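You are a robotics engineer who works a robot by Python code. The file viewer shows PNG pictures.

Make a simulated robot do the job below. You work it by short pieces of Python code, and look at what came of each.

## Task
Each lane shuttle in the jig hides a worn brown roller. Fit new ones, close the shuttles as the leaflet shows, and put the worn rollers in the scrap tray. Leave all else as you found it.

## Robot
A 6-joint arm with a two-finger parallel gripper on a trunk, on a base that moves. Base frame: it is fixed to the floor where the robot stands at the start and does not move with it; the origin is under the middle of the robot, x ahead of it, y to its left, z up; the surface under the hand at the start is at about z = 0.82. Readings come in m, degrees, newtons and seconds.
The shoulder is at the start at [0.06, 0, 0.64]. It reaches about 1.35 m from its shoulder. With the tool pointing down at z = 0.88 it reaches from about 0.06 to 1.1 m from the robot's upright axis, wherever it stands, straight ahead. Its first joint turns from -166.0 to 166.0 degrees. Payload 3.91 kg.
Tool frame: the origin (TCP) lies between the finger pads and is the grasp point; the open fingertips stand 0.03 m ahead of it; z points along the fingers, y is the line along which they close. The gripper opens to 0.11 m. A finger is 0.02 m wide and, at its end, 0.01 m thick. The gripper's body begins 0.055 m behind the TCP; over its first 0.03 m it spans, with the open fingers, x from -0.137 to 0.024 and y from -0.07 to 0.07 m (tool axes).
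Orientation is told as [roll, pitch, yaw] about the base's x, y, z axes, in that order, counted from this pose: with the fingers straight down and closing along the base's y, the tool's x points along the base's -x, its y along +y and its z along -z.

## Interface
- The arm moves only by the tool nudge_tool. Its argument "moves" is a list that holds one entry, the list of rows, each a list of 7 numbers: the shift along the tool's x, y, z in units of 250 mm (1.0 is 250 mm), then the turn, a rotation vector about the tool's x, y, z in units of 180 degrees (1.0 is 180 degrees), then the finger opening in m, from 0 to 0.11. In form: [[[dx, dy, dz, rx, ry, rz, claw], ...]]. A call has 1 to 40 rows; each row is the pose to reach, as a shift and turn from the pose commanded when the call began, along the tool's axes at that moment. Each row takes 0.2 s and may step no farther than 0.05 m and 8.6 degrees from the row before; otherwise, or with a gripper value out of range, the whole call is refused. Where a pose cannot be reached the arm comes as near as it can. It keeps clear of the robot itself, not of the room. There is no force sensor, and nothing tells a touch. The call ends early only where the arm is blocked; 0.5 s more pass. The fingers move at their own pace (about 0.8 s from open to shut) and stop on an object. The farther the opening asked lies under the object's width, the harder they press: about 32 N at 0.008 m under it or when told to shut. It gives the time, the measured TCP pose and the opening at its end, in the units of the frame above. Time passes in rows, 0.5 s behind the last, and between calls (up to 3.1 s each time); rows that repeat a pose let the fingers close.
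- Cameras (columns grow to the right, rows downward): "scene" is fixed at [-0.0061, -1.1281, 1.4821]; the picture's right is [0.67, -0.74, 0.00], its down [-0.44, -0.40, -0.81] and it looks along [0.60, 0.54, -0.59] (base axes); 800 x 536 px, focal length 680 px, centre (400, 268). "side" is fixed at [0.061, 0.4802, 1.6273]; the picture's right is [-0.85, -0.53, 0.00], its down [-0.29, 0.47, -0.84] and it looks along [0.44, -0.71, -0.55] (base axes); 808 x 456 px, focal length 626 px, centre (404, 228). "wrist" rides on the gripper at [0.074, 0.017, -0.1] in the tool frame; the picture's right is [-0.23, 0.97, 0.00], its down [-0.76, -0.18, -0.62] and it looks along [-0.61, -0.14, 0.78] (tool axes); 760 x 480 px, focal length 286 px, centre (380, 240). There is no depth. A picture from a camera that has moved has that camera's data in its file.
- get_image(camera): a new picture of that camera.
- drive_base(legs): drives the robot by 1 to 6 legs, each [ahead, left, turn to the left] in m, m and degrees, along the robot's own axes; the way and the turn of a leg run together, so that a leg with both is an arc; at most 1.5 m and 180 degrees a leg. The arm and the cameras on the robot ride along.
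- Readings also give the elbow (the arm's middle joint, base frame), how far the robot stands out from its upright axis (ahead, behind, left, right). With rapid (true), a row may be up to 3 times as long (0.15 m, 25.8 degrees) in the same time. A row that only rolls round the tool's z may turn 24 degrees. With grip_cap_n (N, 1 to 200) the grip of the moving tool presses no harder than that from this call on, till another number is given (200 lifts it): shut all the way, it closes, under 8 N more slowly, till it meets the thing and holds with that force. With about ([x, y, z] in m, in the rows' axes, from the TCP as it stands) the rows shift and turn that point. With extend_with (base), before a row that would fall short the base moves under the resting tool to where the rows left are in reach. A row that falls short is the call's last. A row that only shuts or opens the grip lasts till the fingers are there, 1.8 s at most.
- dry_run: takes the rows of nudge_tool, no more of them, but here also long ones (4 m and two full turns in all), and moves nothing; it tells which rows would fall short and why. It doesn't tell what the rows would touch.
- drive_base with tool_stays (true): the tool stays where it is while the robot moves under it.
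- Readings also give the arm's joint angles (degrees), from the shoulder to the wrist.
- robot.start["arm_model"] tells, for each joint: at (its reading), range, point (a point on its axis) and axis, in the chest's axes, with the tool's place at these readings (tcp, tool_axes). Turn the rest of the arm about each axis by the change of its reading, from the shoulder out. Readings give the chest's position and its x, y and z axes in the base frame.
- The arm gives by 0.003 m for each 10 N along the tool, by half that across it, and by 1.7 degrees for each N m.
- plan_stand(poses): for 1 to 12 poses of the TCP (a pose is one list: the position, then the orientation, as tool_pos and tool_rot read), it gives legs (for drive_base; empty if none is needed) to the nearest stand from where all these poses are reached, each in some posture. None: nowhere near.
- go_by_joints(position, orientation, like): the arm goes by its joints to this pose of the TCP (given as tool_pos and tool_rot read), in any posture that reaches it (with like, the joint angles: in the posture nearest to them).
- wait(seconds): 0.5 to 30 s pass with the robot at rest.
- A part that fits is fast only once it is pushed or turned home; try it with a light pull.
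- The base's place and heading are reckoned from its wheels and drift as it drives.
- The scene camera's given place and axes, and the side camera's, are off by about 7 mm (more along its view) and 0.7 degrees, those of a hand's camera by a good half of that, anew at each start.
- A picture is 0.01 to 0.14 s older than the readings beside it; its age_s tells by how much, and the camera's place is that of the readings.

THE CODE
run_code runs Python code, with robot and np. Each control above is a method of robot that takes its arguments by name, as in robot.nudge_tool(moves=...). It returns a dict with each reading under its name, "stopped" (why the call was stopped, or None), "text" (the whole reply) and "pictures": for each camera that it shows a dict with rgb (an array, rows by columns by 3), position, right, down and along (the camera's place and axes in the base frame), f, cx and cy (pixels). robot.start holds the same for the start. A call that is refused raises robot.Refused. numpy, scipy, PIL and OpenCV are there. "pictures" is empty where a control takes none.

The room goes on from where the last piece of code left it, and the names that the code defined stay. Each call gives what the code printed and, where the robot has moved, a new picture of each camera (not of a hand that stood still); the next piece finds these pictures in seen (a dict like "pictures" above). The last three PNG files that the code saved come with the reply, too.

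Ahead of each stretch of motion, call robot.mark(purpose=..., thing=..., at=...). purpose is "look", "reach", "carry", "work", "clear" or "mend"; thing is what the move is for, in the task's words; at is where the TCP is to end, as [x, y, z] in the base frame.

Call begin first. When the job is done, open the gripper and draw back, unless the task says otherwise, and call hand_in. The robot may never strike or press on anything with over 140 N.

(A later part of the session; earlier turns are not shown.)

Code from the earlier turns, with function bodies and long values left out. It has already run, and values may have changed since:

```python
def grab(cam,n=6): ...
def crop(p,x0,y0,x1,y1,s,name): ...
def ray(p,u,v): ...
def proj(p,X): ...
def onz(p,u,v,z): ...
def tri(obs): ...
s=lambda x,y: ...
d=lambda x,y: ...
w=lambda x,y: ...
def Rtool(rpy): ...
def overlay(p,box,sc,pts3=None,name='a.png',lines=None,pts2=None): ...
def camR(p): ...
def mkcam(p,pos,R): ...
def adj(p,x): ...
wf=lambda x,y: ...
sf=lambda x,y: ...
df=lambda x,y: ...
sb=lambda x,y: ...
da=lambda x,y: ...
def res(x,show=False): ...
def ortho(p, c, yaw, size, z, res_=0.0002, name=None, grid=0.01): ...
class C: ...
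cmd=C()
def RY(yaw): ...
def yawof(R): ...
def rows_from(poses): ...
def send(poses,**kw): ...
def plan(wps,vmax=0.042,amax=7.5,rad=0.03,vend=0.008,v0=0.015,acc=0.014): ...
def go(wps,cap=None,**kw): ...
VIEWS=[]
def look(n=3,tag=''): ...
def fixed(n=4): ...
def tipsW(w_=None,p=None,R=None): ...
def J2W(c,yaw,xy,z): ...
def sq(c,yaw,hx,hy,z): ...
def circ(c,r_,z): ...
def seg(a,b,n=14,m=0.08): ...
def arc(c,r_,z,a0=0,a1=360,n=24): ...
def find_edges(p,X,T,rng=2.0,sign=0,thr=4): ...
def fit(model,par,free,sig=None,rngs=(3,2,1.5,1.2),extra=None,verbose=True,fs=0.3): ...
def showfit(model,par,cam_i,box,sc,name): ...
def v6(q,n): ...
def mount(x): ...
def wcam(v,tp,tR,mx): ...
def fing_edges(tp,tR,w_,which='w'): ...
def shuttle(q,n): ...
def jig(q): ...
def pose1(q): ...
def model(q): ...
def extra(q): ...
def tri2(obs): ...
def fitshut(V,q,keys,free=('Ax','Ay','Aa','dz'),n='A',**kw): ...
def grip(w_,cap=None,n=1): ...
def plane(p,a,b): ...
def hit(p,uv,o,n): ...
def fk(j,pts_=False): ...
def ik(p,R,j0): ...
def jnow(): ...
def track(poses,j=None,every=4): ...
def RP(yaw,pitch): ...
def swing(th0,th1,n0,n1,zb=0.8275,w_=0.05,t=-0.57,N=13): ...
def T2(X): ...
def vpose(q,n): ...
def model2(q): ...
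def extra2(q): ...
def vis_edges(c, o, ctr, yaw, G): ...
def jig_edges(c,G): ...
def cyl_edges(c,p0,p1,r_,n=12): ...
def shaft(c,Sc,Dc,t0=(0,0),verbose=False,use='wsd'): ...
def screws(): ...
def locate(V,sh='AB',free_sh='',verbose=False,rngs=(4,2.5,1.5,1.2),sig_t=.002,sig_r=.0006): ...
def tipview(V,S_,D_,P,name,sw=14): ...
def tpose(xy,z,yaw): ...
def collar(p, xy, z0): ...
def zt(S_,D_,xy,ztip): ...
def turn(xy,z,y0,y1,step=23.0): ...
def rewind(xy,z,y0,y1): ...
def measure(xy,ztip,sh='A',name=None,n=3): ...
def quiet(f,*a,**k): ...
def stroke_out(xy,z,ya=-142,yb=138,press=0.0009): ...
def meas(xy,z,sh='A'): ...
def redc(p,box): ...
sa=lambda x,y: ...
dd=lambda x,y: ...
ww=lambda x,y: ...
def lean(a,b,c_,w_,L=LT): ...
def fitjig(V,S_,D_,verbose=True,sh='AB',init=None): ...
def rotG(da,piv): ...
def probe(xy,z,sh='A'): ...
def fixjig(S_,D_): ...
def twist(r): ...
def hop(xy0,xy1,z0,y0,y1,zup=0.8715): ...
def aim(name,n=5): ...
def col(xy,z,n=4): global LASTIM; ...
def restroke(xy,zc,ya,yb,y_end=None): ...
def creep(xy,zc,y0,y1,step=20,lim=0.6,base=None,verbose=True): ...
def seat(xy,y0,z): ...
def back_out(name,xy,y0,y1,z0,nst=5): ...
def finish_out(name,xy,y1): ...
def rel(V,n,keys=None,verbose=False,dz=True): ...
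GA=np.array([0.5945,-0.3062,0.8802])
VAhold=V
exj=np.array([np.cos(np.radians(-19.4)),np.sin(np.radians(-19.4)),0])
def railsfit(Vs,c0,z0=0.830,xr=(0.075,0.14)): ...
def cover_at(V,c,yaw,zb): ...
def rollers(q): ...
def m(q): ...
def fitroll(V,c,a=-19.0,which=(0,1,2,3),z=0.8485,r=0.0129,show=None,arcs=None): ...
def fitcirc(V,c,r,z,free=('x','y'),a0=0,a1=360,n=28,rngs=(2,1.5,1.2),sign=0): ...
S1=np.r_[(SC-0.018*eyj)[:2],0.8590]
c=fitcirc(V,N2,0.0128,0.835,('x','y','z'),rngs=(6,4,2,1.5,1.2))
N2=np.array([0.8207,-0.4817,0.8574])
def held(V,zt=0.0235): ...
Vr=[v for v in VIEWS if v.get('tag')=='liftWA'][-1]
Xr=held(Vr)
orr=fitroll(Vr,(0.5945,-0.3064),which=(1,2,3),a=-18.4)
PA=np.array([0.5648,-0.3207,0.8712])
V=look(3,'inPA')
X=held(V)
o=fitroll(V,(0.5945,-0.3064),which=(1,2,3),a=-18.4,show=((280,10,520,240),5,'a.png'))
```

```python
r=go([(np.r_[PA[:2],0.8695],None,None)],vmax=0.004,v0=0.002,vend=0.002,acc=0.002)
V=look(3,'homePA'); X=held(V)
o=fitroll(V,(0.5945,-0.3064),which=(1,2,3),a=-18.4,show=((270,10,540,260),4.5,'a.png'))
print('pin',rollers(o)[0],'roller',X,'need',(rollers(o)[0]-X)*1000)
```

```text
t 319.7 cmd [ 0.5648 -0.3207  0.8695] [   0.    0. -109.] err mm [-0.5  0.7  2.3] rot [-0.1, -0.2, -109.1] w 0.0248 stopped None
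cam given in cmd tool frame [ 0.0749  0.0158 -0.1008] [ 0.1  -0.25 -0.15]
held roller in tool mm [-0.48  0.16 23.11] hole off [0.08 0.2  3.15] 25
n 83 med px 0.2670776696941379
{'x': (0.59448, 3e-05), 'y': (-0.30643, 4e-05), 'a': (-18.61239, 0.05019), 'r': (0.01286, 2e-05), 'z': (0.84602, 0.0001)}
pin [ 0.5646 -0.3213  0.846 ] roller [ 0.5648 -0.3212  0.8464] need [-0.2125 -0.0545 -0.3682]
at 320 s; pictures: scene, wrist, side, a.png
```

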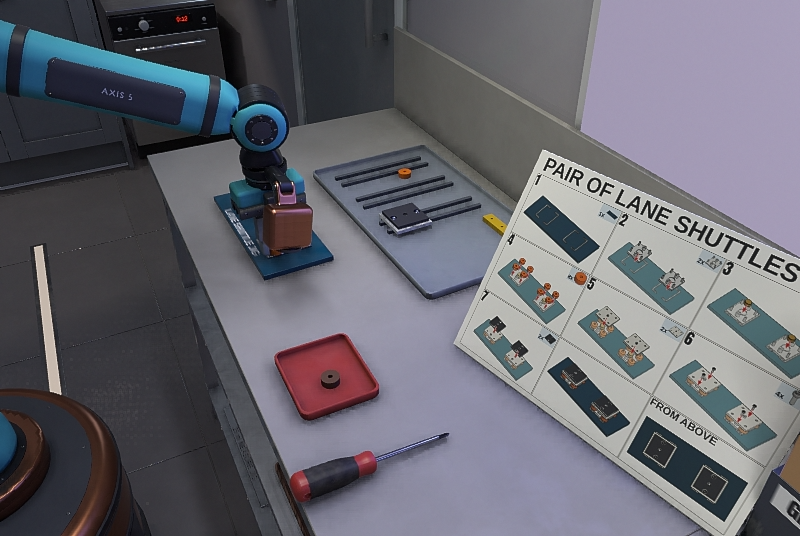

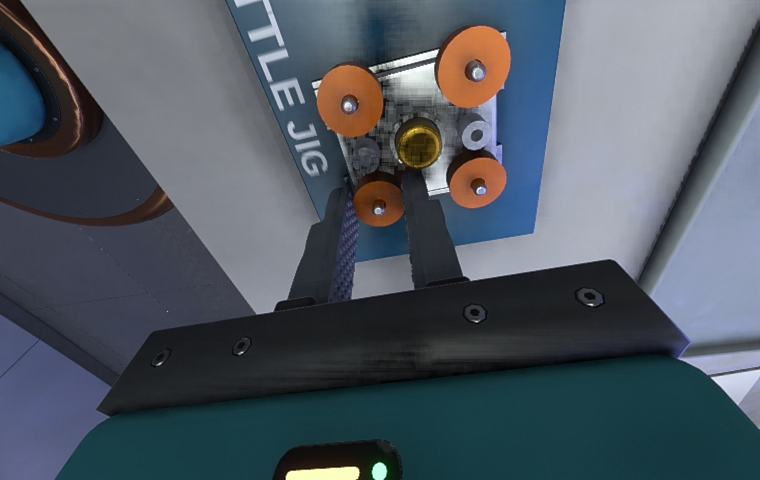

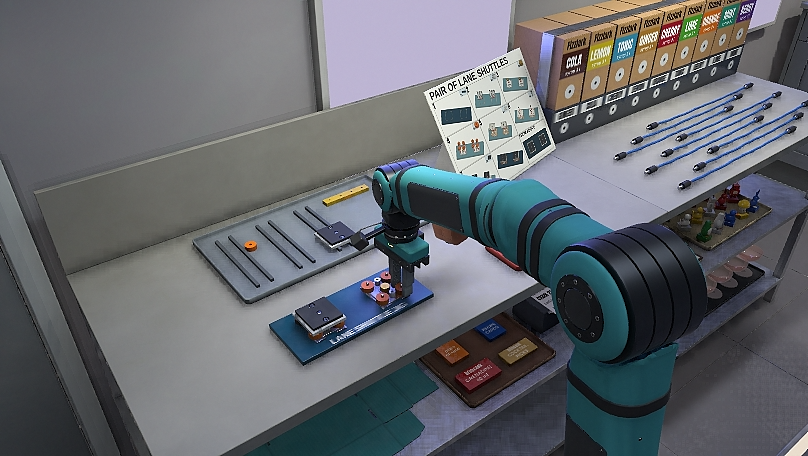

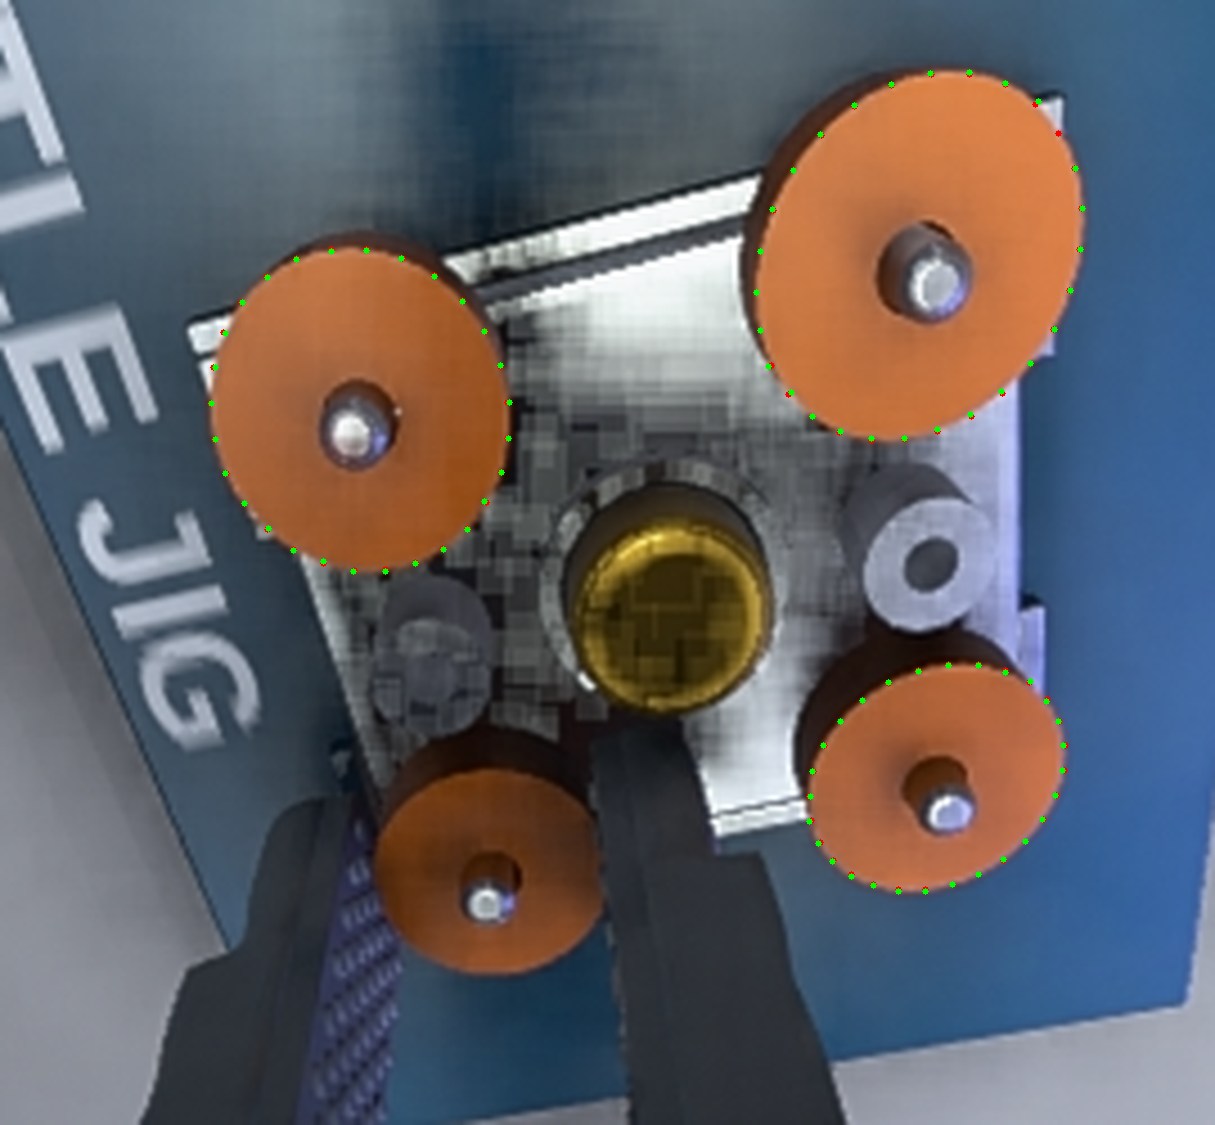

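```python
robot.mark(purpose='clear',thing='new roller, seated on its pin',at=(PA+[0,0,0.03]).tolist())
r=send([(np.r_[PA[:2],0.8705],cmd.R.copy(),0.032),(np.r_[PA[:2],0.872],cmd.R.copy(),0.036)])
CA2=np.array([0.7949,-0.4116,0.8622])
robot.mark(purpose='reach',thing='top plate with pad of the right shuttle',at=CA2.tolist())
r=go([(np.r_[PA[:2],0.895],None,0.037,0.018),(np.r_[PA[:2]+0.05*exj[:2],0.908],None,0.05),(np.r_[CA2[:2]-0.02*exj[:2],0.905],-109.4,0.088),(np.r_[CA2[:2],0.880],None,0.088,0.018)],v0=0.007,vend=0.006,rad=0.018)
V=look(3,'overCA'); P,a=cover_at(V,CA2,-19.5,0.8305)
crop(V,220,40,560,300,4,'a.png')
S_,D_=fixed()
q=proj(S_,np.array([0.5945,-0.3062,0.85])); crop(S_,int(q[0]-50),int(q[1]-40),int(q[0]+50),int(q[1]+35),10,'b.png')
```

```text
t 320.7 cmd [ 0.5648 -0.3207  0.872 ] [   0.    0. -109.] err mm [0.  0.1 0.6] rot [-0.2, -0.2, -109.1] w 0.0359 stopped None
t 323.2 cmd [ 0.7949 -0.4116  0.88  ] [   0.     0.  -109.4] err mm [ 0.1  0.8 -0.3] rot [-0.2, 0.1, -109.5] w 0.0882 stopped None
cam given in cmd tool frame [ 0.0746  0.0172 -0.1004] [0.34 0.08 0.09]
cover [ 0.7947 -0.4121  0.8311] -19.34 in tool mm [-0.58 -0.01 48.92] dyaw 0.06 n 84
at 323 s; pictures: scene, wrist, side, a.png, b.png
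```

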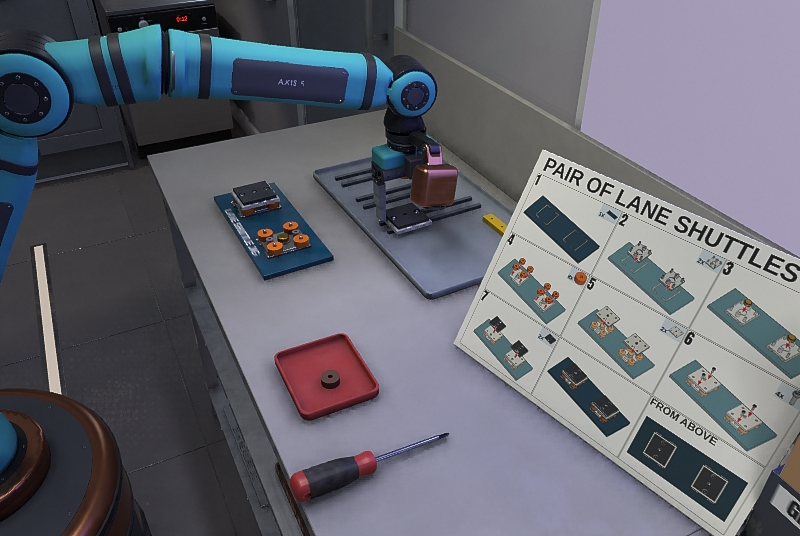

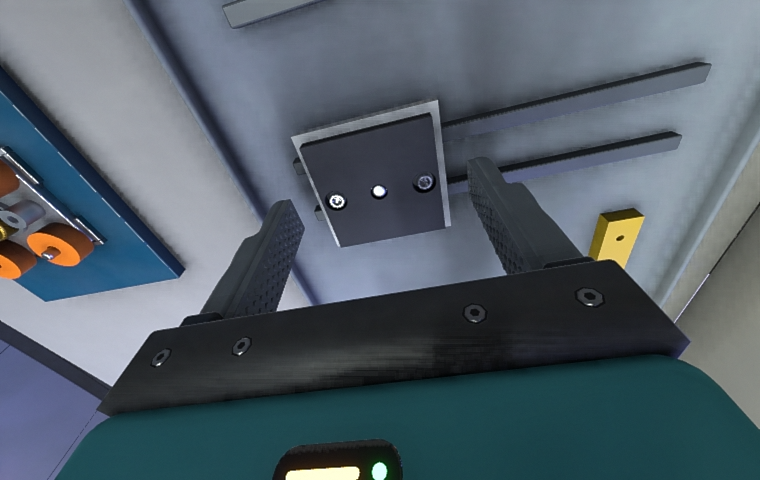

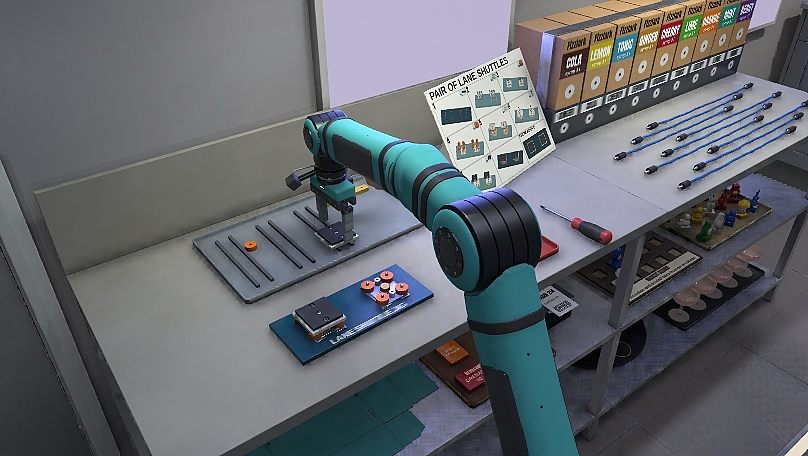

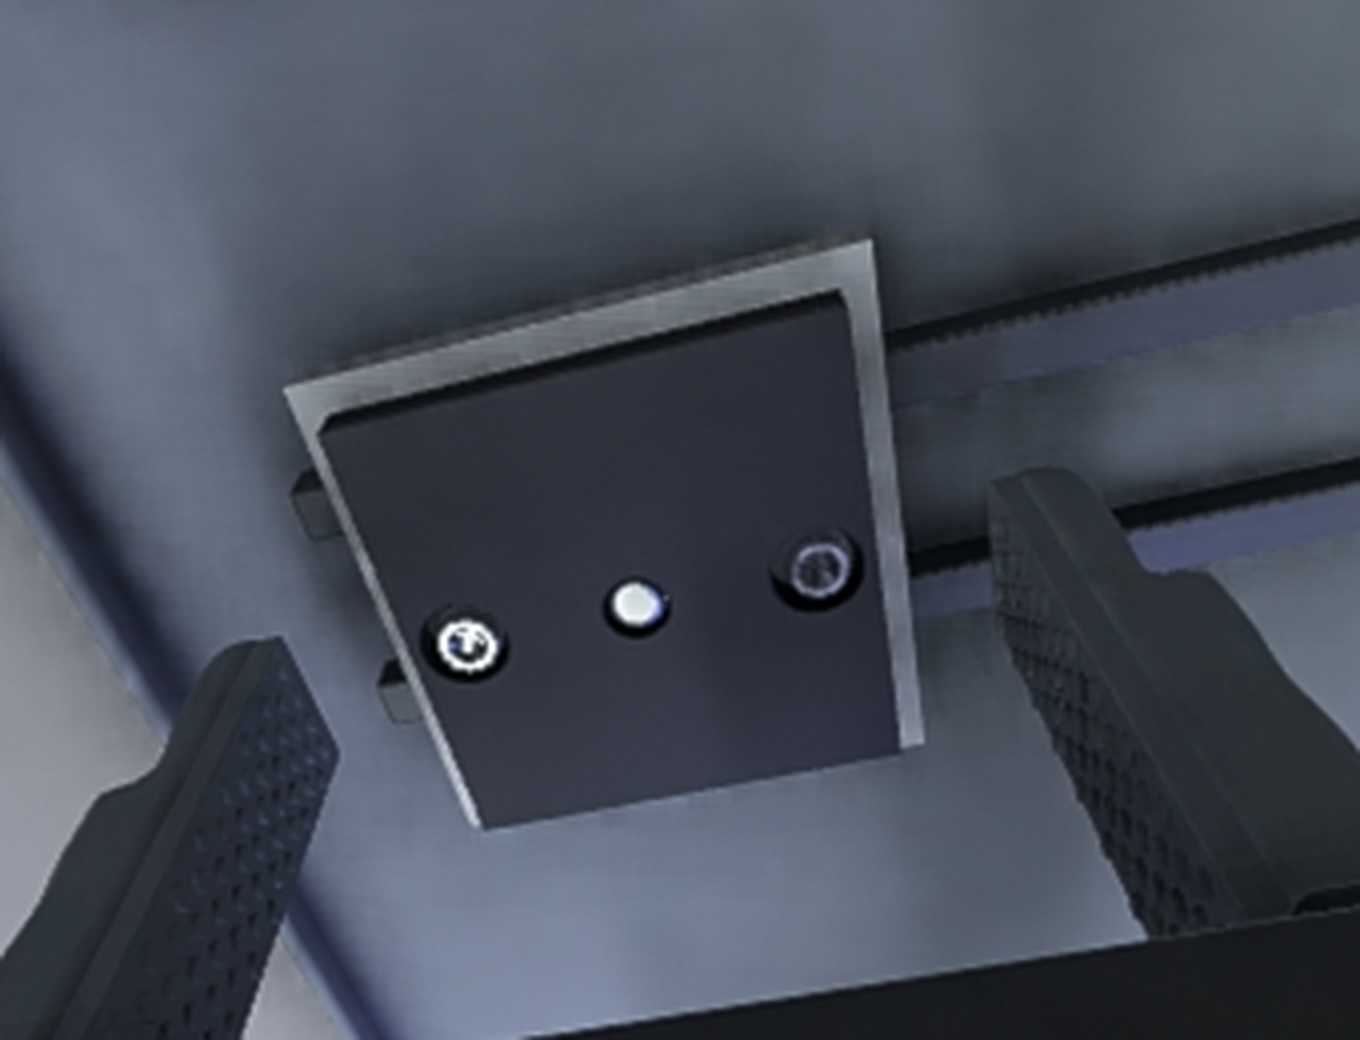

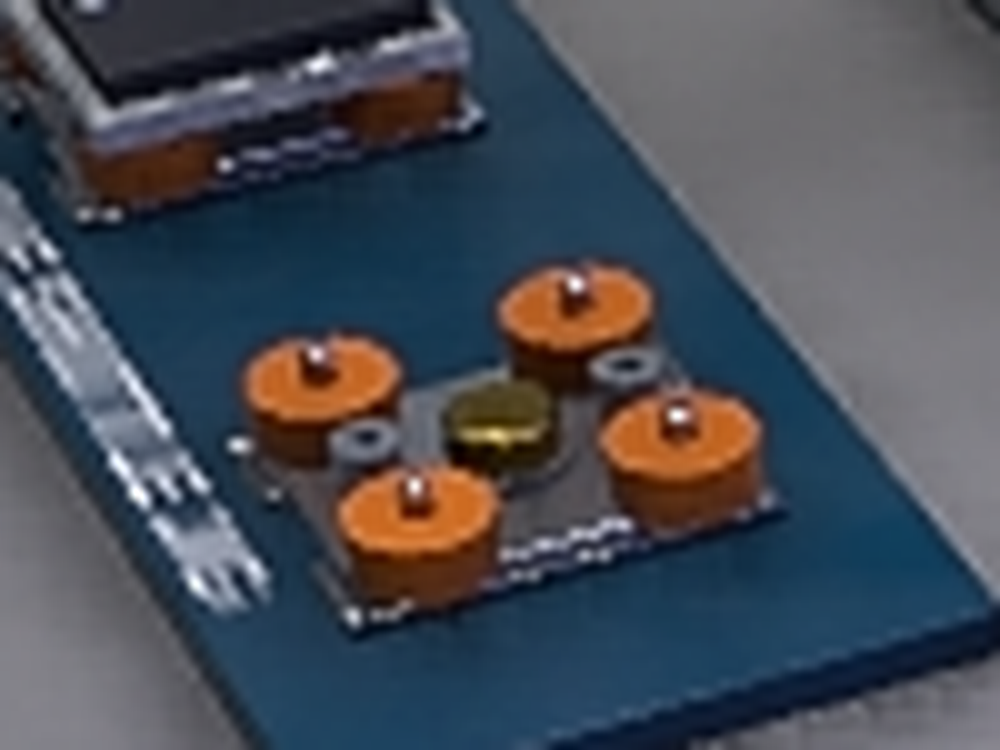

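```python
CA2=np.array([0.7948,-0.4119,0.8622])
r=go([(CA2,None,0.084)],vmax=0.01,v0=0.007,vend=0.003,acc=0.004)
r=grip(0.0,cap=20)
V=look(2,'gripCA'); P,a=cover_at(V,CA2,-19.4,0.8305)
off=V['tR'].T@(P-V['tp']); dyaw=a-90-yawof(V['tR'])[2]
yA=-18.55-90-dyaw
GA2=np.array([0.5945,-0.3062,0.848])-RY(yA)@off
print(GA2,yA)
robot.mark(purpose='carry',thing='top plate with pad, back onto the right shuttle',at=GA2.tolist())
r=go([(np.r_[CA2[:2],0.905],None,None,0.02),(np.r_[GA2[:2]+0.03*exj[:2],0.918],yA,None),(np.r_[GA2[:2],0.915],None,None),(np.r_[GA2[:2],GA2[2]+0.0135],None,None,0.01)],vmax=0.035,v0=0.005,vend=0.003,acc=0.009,rad=0.02)
V=look(3,'overGA'); P,a=cover_at(V,GA2,-18.6,0.862)
crop(V,260,60,480,200,6,'a.png')
```

```text
t 324.3 cmd [ 0.7948 -0.4119  0.8622] [   0.     0.  -109.4] err mm [-0.9  0.7 -0.9] rot [-0.1, 0.0, -109.5] w 0.0837 stopped None
t 325.1 cmd [ 0.7948 -0.4119  0.8622] [   0.     0.  -109.4] err mm [-0.6  0.4 -0.6] rot [-0.2, 0.1, -109.5] w 0.0715 stopped None
cam given in cmd tool frame [ 0.073   0.0171 -0.0987] [0.31 0.06 0.12]
cover [ 0.7948 -0.4121  0.8311] -19.34 in tool mm [-0.23  0.06 31.08] dyaw 0.06 n 84
[ 0.5945 -0.306   0.8791] -108.60605552444005
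t 328.2 cmd [ 0.5945 -0.306   0.8926] [   0.      0.   -108.61] err mm [-0.1 -0.   0.3] rot [0.0, 0.1, -108.5] w 0.0715 stopped None
cam given in cmd tool frame [ 0.0743  0.0151 -0.1008] [ 0.19  0.11 -0.06]
cover [ 0.5945 -0.3062  0.8615] -18.53 in tool mm [-0.24  0.04 31.12] dyaw 0.07 n 84
at 328 s; pictures: scene, wrist, side, a.png
```

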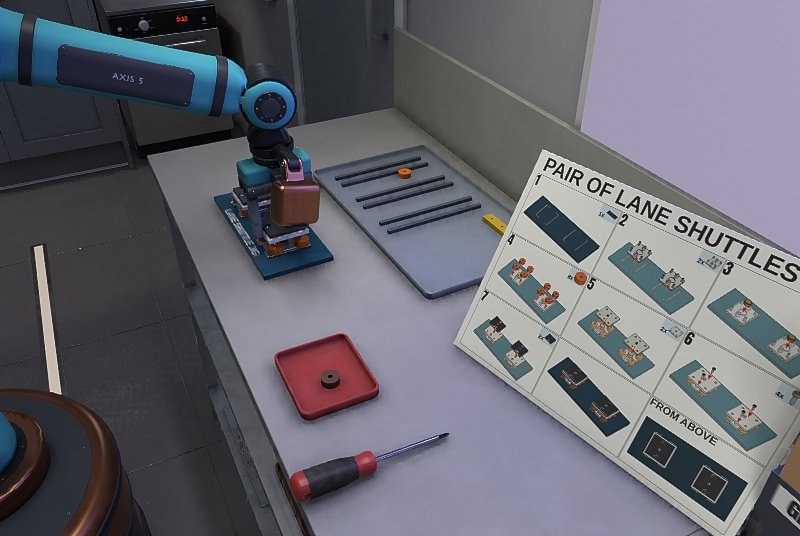

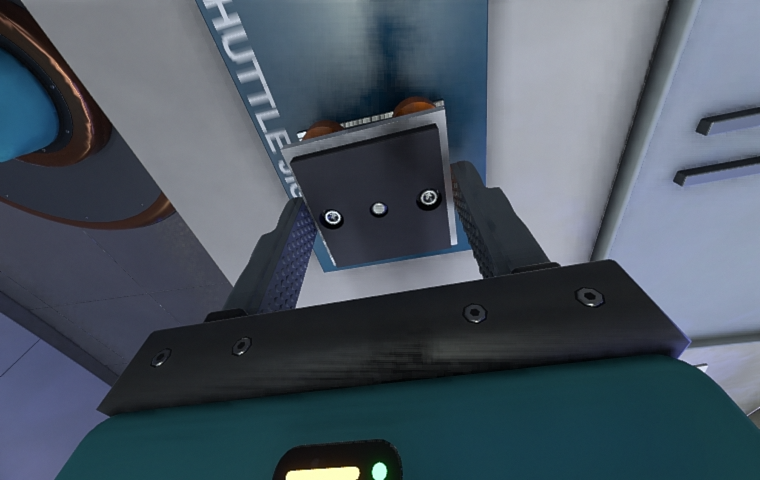

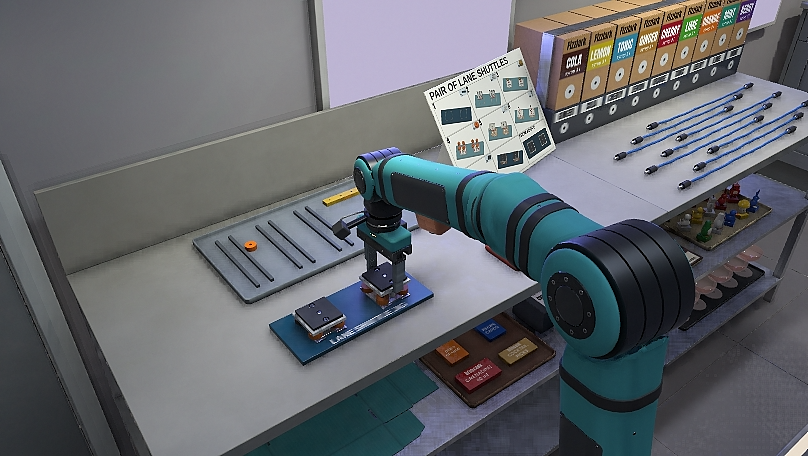

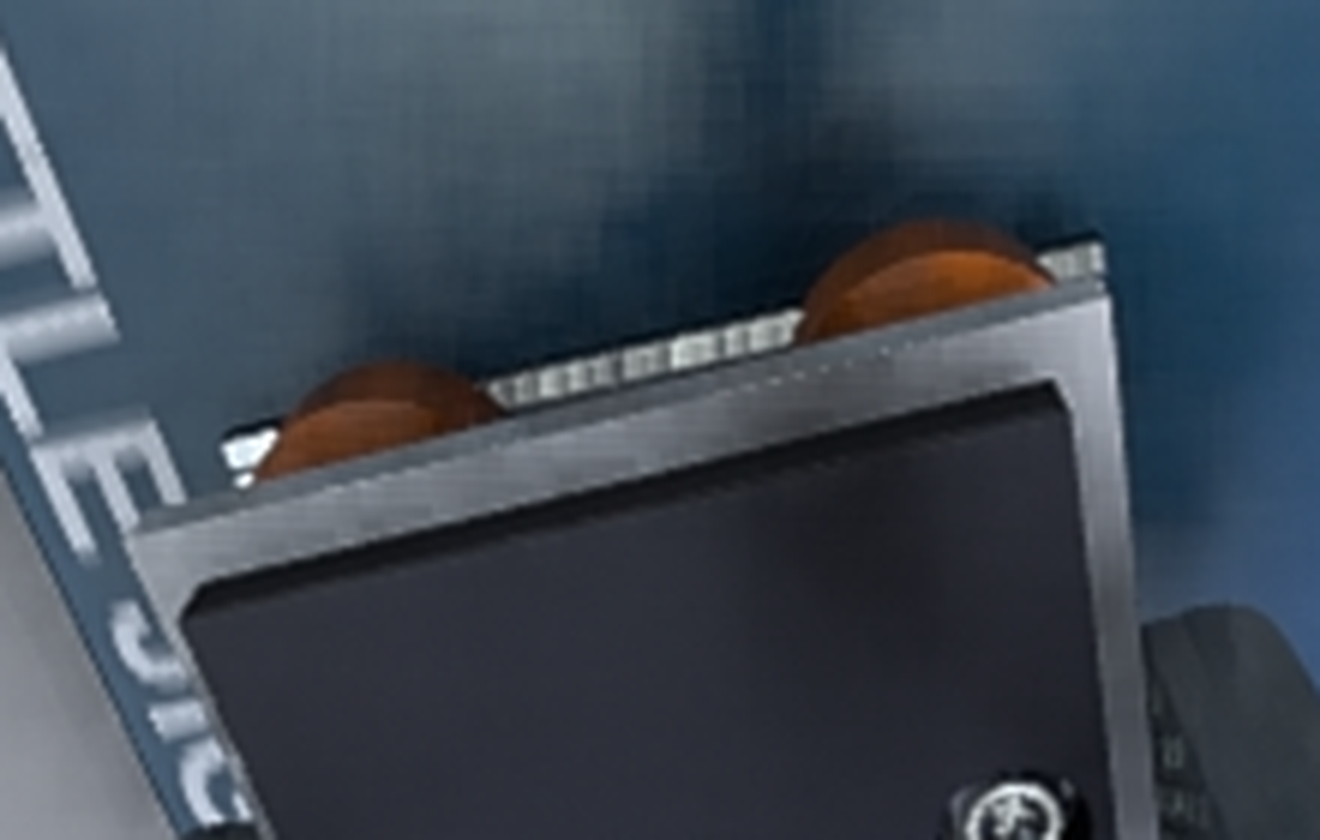

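```python
def nearroll(V,c,a,z=0.8482,show=None,span=38):
    q=dict(x=c[0],y=c[1],a=a,r=0.01284,z=z,hx=0.0236,hy=0.0236)
    def m(q):
        P=rollers(q); o=[]
        for i in(2,3):
            o.append((V,*arc(P[i],q['r'],q['z'],a+90-span,a+90+span,n=14)))
            o.append((V,*arc(P[i],q['r'],q['z']-0.0115,a+90-span,a+90+span,n=14)))
        return o
    o=fit(m,q,['x','y','a'],rngs=(2,1.5,1.2,1.2))
    if show: showfit(m,o,V,*show)
    return o
o0=nearroll(VAhold,(0.5944,-0.3063),-18.8,show=((270,80,470,170),6,'b.png')); P0,a0=cover_at(VAhold,GA,-19,0.860)
o1=nearroll(V,(0.5947,-0.3063),-18.6,show=((270,80,470,170),6,'a.png'))
print('ref need',(o0['x']-P0[0])*1e3,(o0['y']-P0[1])*1e3,o0['a']-a0)
print('now need',(o1['x']-P[0])*1e3,(o1['y']-P[1])*1e3,o1['a']-a)
```

```text
n 53 med px 0.10619592814092207
{'x': (0.5943, 6e-05), 'y': (-0.30633, 3e-05), 'a': (-18.70452, 0.06168)}
cover [ 0.5944 -0.3065  0.86  ] -19.07 in tool mm [-0.36  0.03 32.21] dyaw -0.27 n 84
n 54 med px 0.19651689784102536
{'x': (0.59542, 6e-05), 'y': (-0.30674, 4e-05), 'a': (-18.4282, 0.06547)}
ref need -0.11219024242725695 0.21740448706397686 0.3639434823066807
now need 0.9403800552481023 -0.5337409651100522 0.10441141839391577
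at 328 s; pictures: b.png, a.png
```

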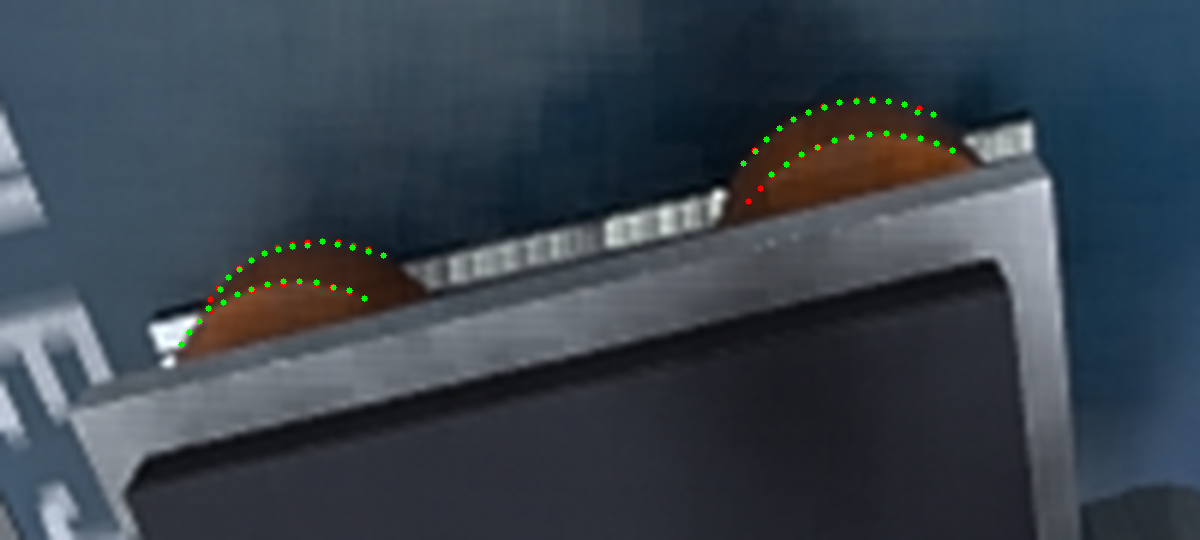

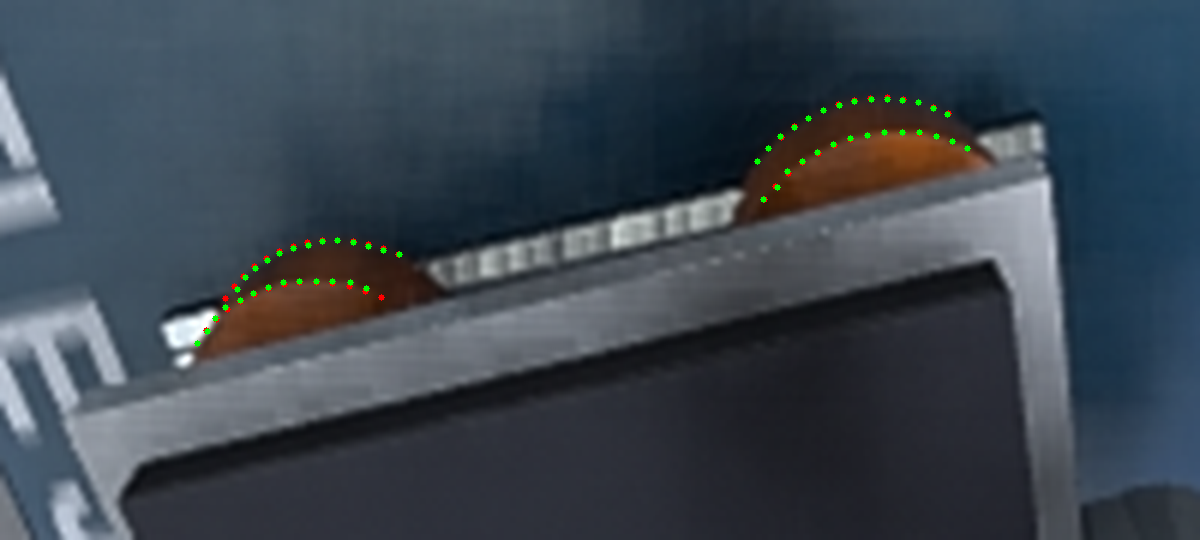

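```python
GA2[:2]+=[0.0007,-0.0006]
r=go([(GA2+[0,0,0.009],None,None),(GA2+[0,0,0.0025],None,None)],vmax=0.0025,v0=0.002,vend=0.0015,acc=0.002,rad=0.001)
V=look(3,'inGA'); P,a=cover_at(V,GA2,-18.6,0.8505)
crop(V,260,60,490,280,5,'a.png')
S_,D_=fixed()
q=proj(S_,np.array([0.5945,-0.3062,0.85])); crop(S_,int(q[0]-50),int(q[1]-40),int(q[0]+50),int(q[1]+35),10,'b.png')
q=proj(D_,np.array([0.5945,-0.3062,0.85])); crop(D_,int(q[0]-45),int(q[1]-35),int(q[0]+45),int(q[1]+30),11,'c.png')
```

```text
t 329.6 cmd [ 0.5952 -0.3066  0.8816] [   0.      0.   -108.61] err mm [-0.4  0.4  0. ] rot [-0.1, 0.1, -108.6] w 0.0715 stopped None
cam given in cmd tool frame [ 0.0733  0.0158 -0.0997] [ 0.22  0.05 -0.04]
cover [ 0.5952 -0.3068  0.8505] -18.54 in tool mm [-0.23  0.04 31.07] dyaw 0.07 n 83
at 330 s; pictures: scene, wrist, side, a.png, b.png, c.png
```

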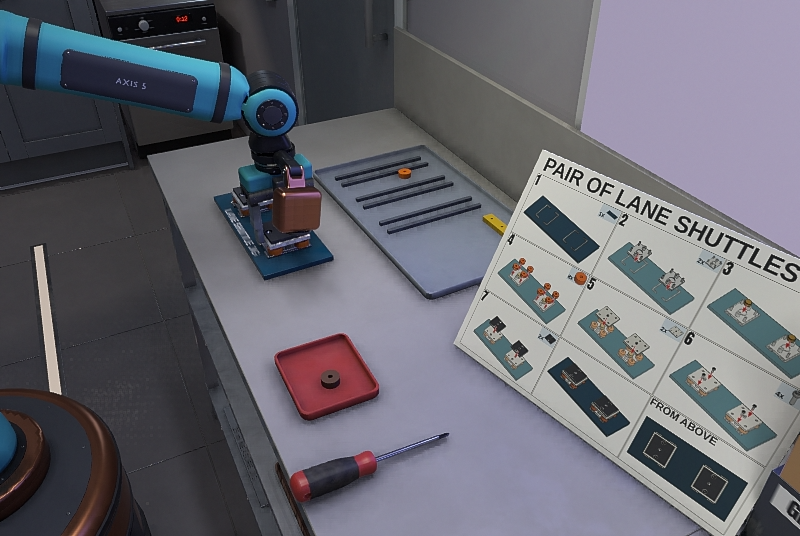

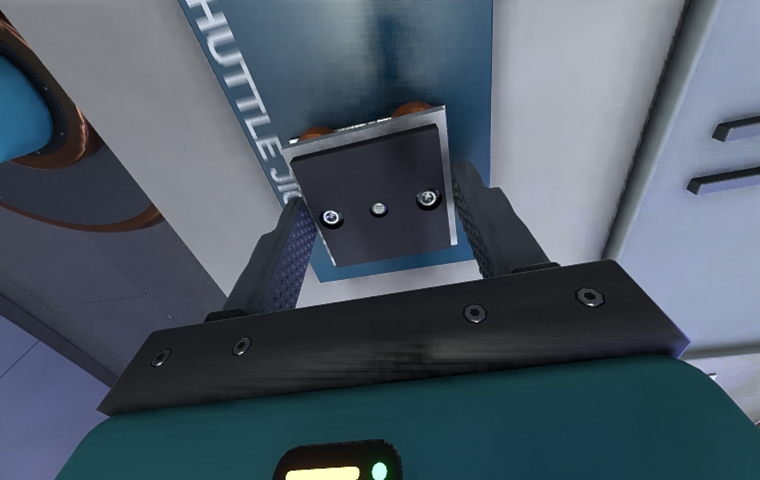

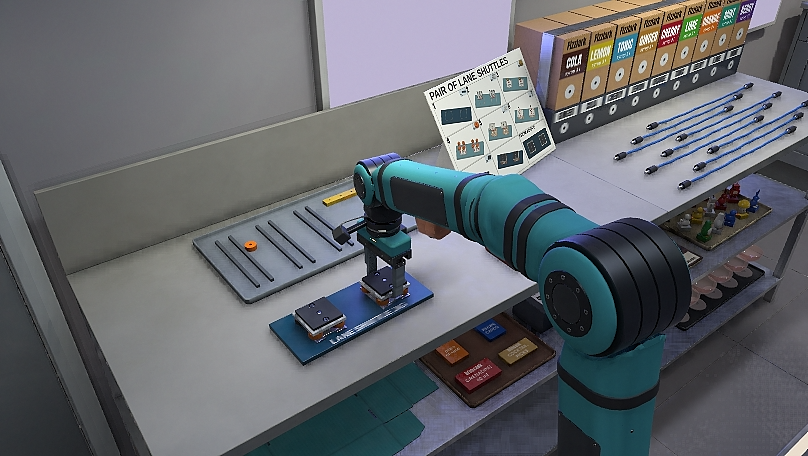

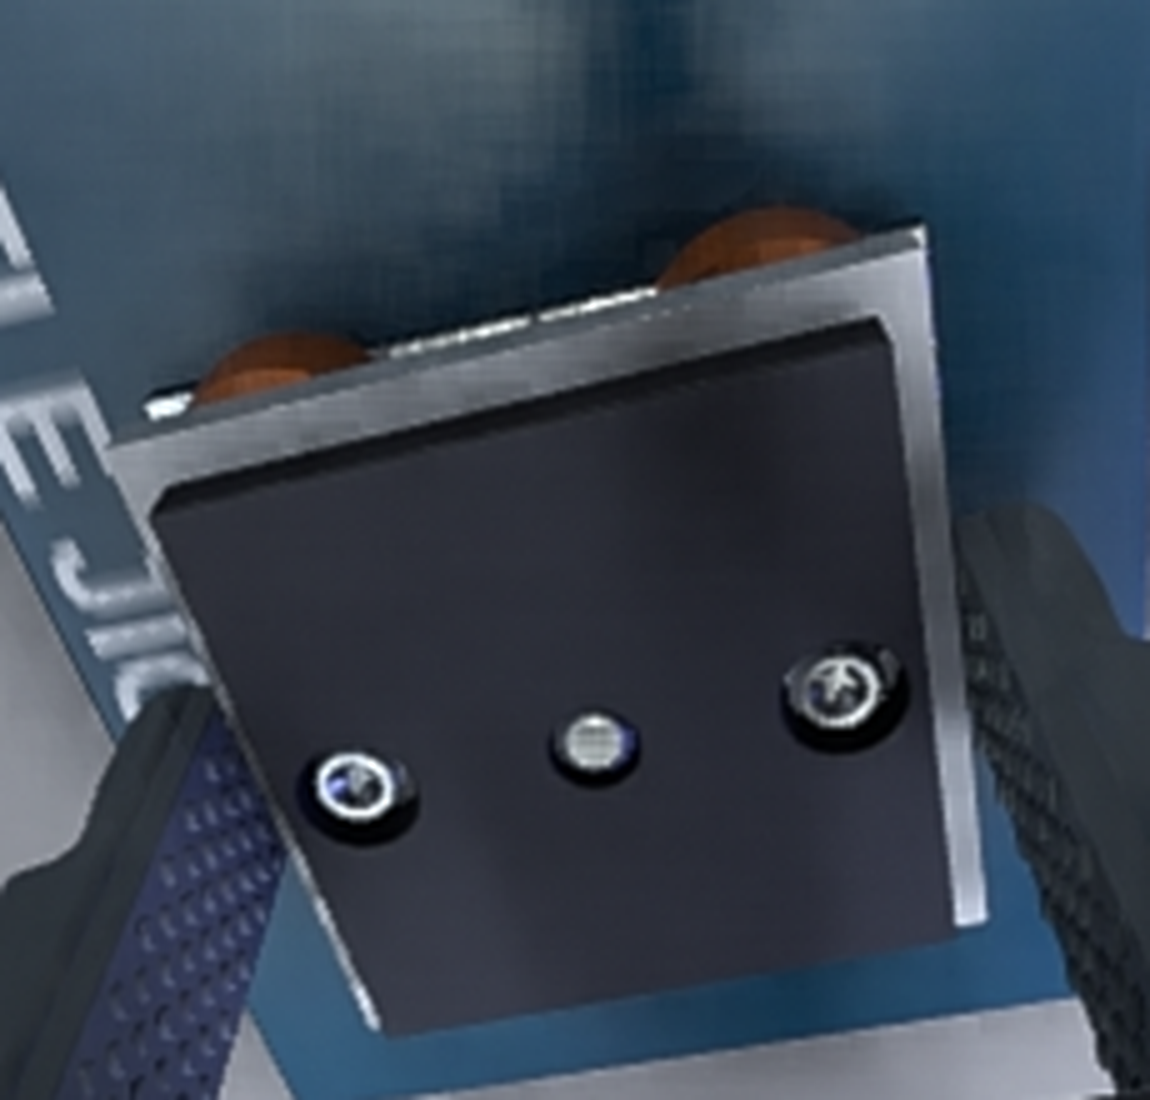

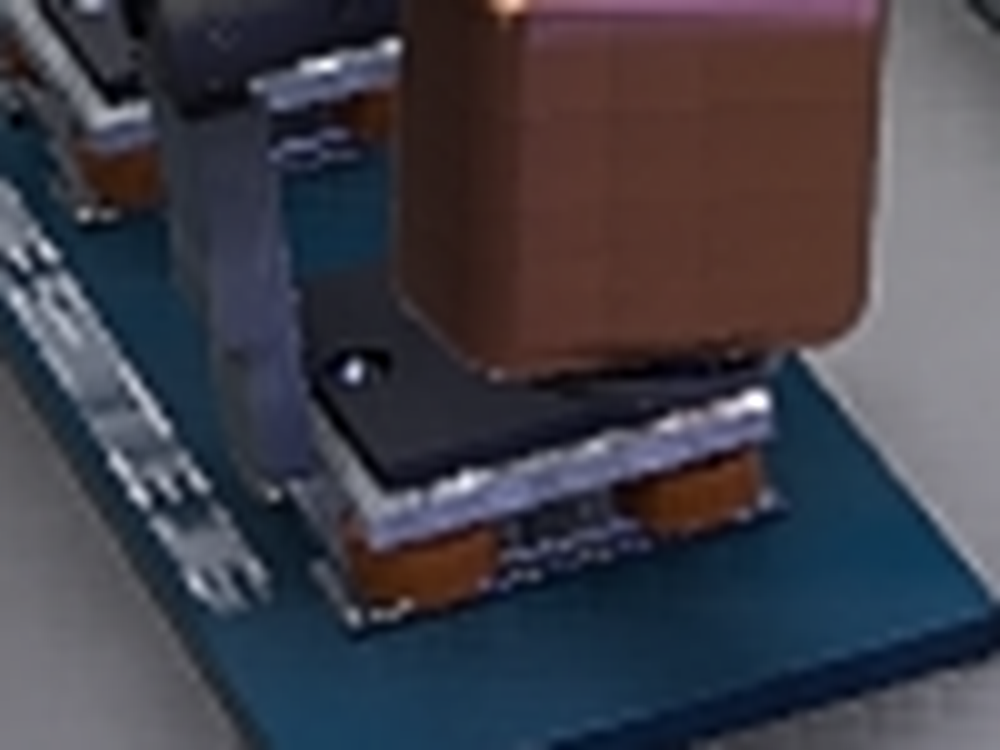

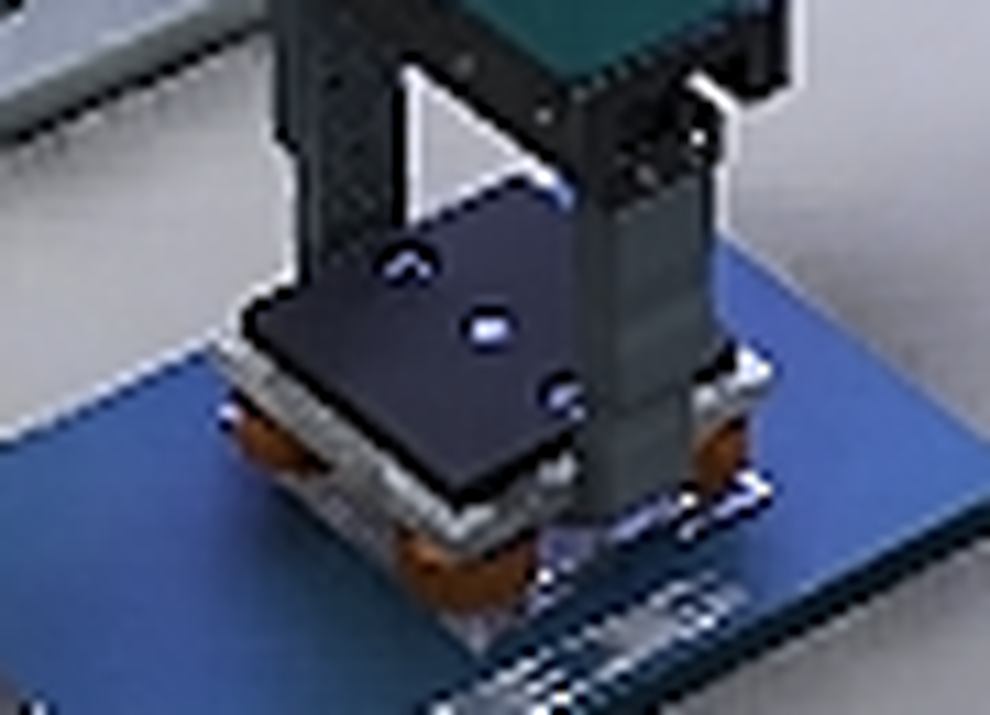

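```python
r=go([(GA2+[-0.0002,0,-0.0022],None,None)],vmax=0.002,v0=0.002,vend=0.0015,acc=0.002)
robot.mark(purpose='clear',thing='top plate with pad, seated on the right shuttle',at=(GA2+[0,0,0.025]).tolist())
r=send([(GA2+[0,0,-0.0005],cmd.R.copy(),0.080),(GA2+[0,0,0.002],cmd.R.copy(),0.087)])
V=look(3,'relGA'); P,a=cover_at(V,GA2,-18.6,0.8485)
crop(V,260,60,490,280,5,'a.png')
S_,D_=fixed()
q=proj(S_,np.array([0.5945,-0.3062,0.85])); crop(S_,int(q[0]-50),int(q[1]-40),int(q[0]+50),int(q[1]+35),10,'b.png')
q=proj(D_,np.array([0.5945,-0.3062,0.85])); crop(D_,int(q[0]-45),int(q[1]-35),int(q[0]+45),int(q[1]+30),11,'c.png')
```

```text
t 330.4 cmd [ 0.595  -0.3066  0.8769] [   0.      0.   -108.61] err mm [-0.2  1.3  2.7] rot [0.0, 0.0, -108.6] w 0.0715 stopped None
t 331.2 cmd [ 0.5952 -0.3066  0.8811] [   0.      0.   -108.61] err mm [-1.5 -0.   0.2] rot [-0.1, 0.1, -108.6] w 0.0862 stopped None
cam given in cmd tool frame [ 0.0736  0.0159 -0.0997] [ 0.29  0.07 -0.05]
cover [ 0.5952 -0.3071  0.8489] -18.65 in tool mm [-0.5   0.12 32.14] dyaw -0.05 n 84
at 331 s; pictures: scene, wrist, side, a.png, b.png, c.png
```

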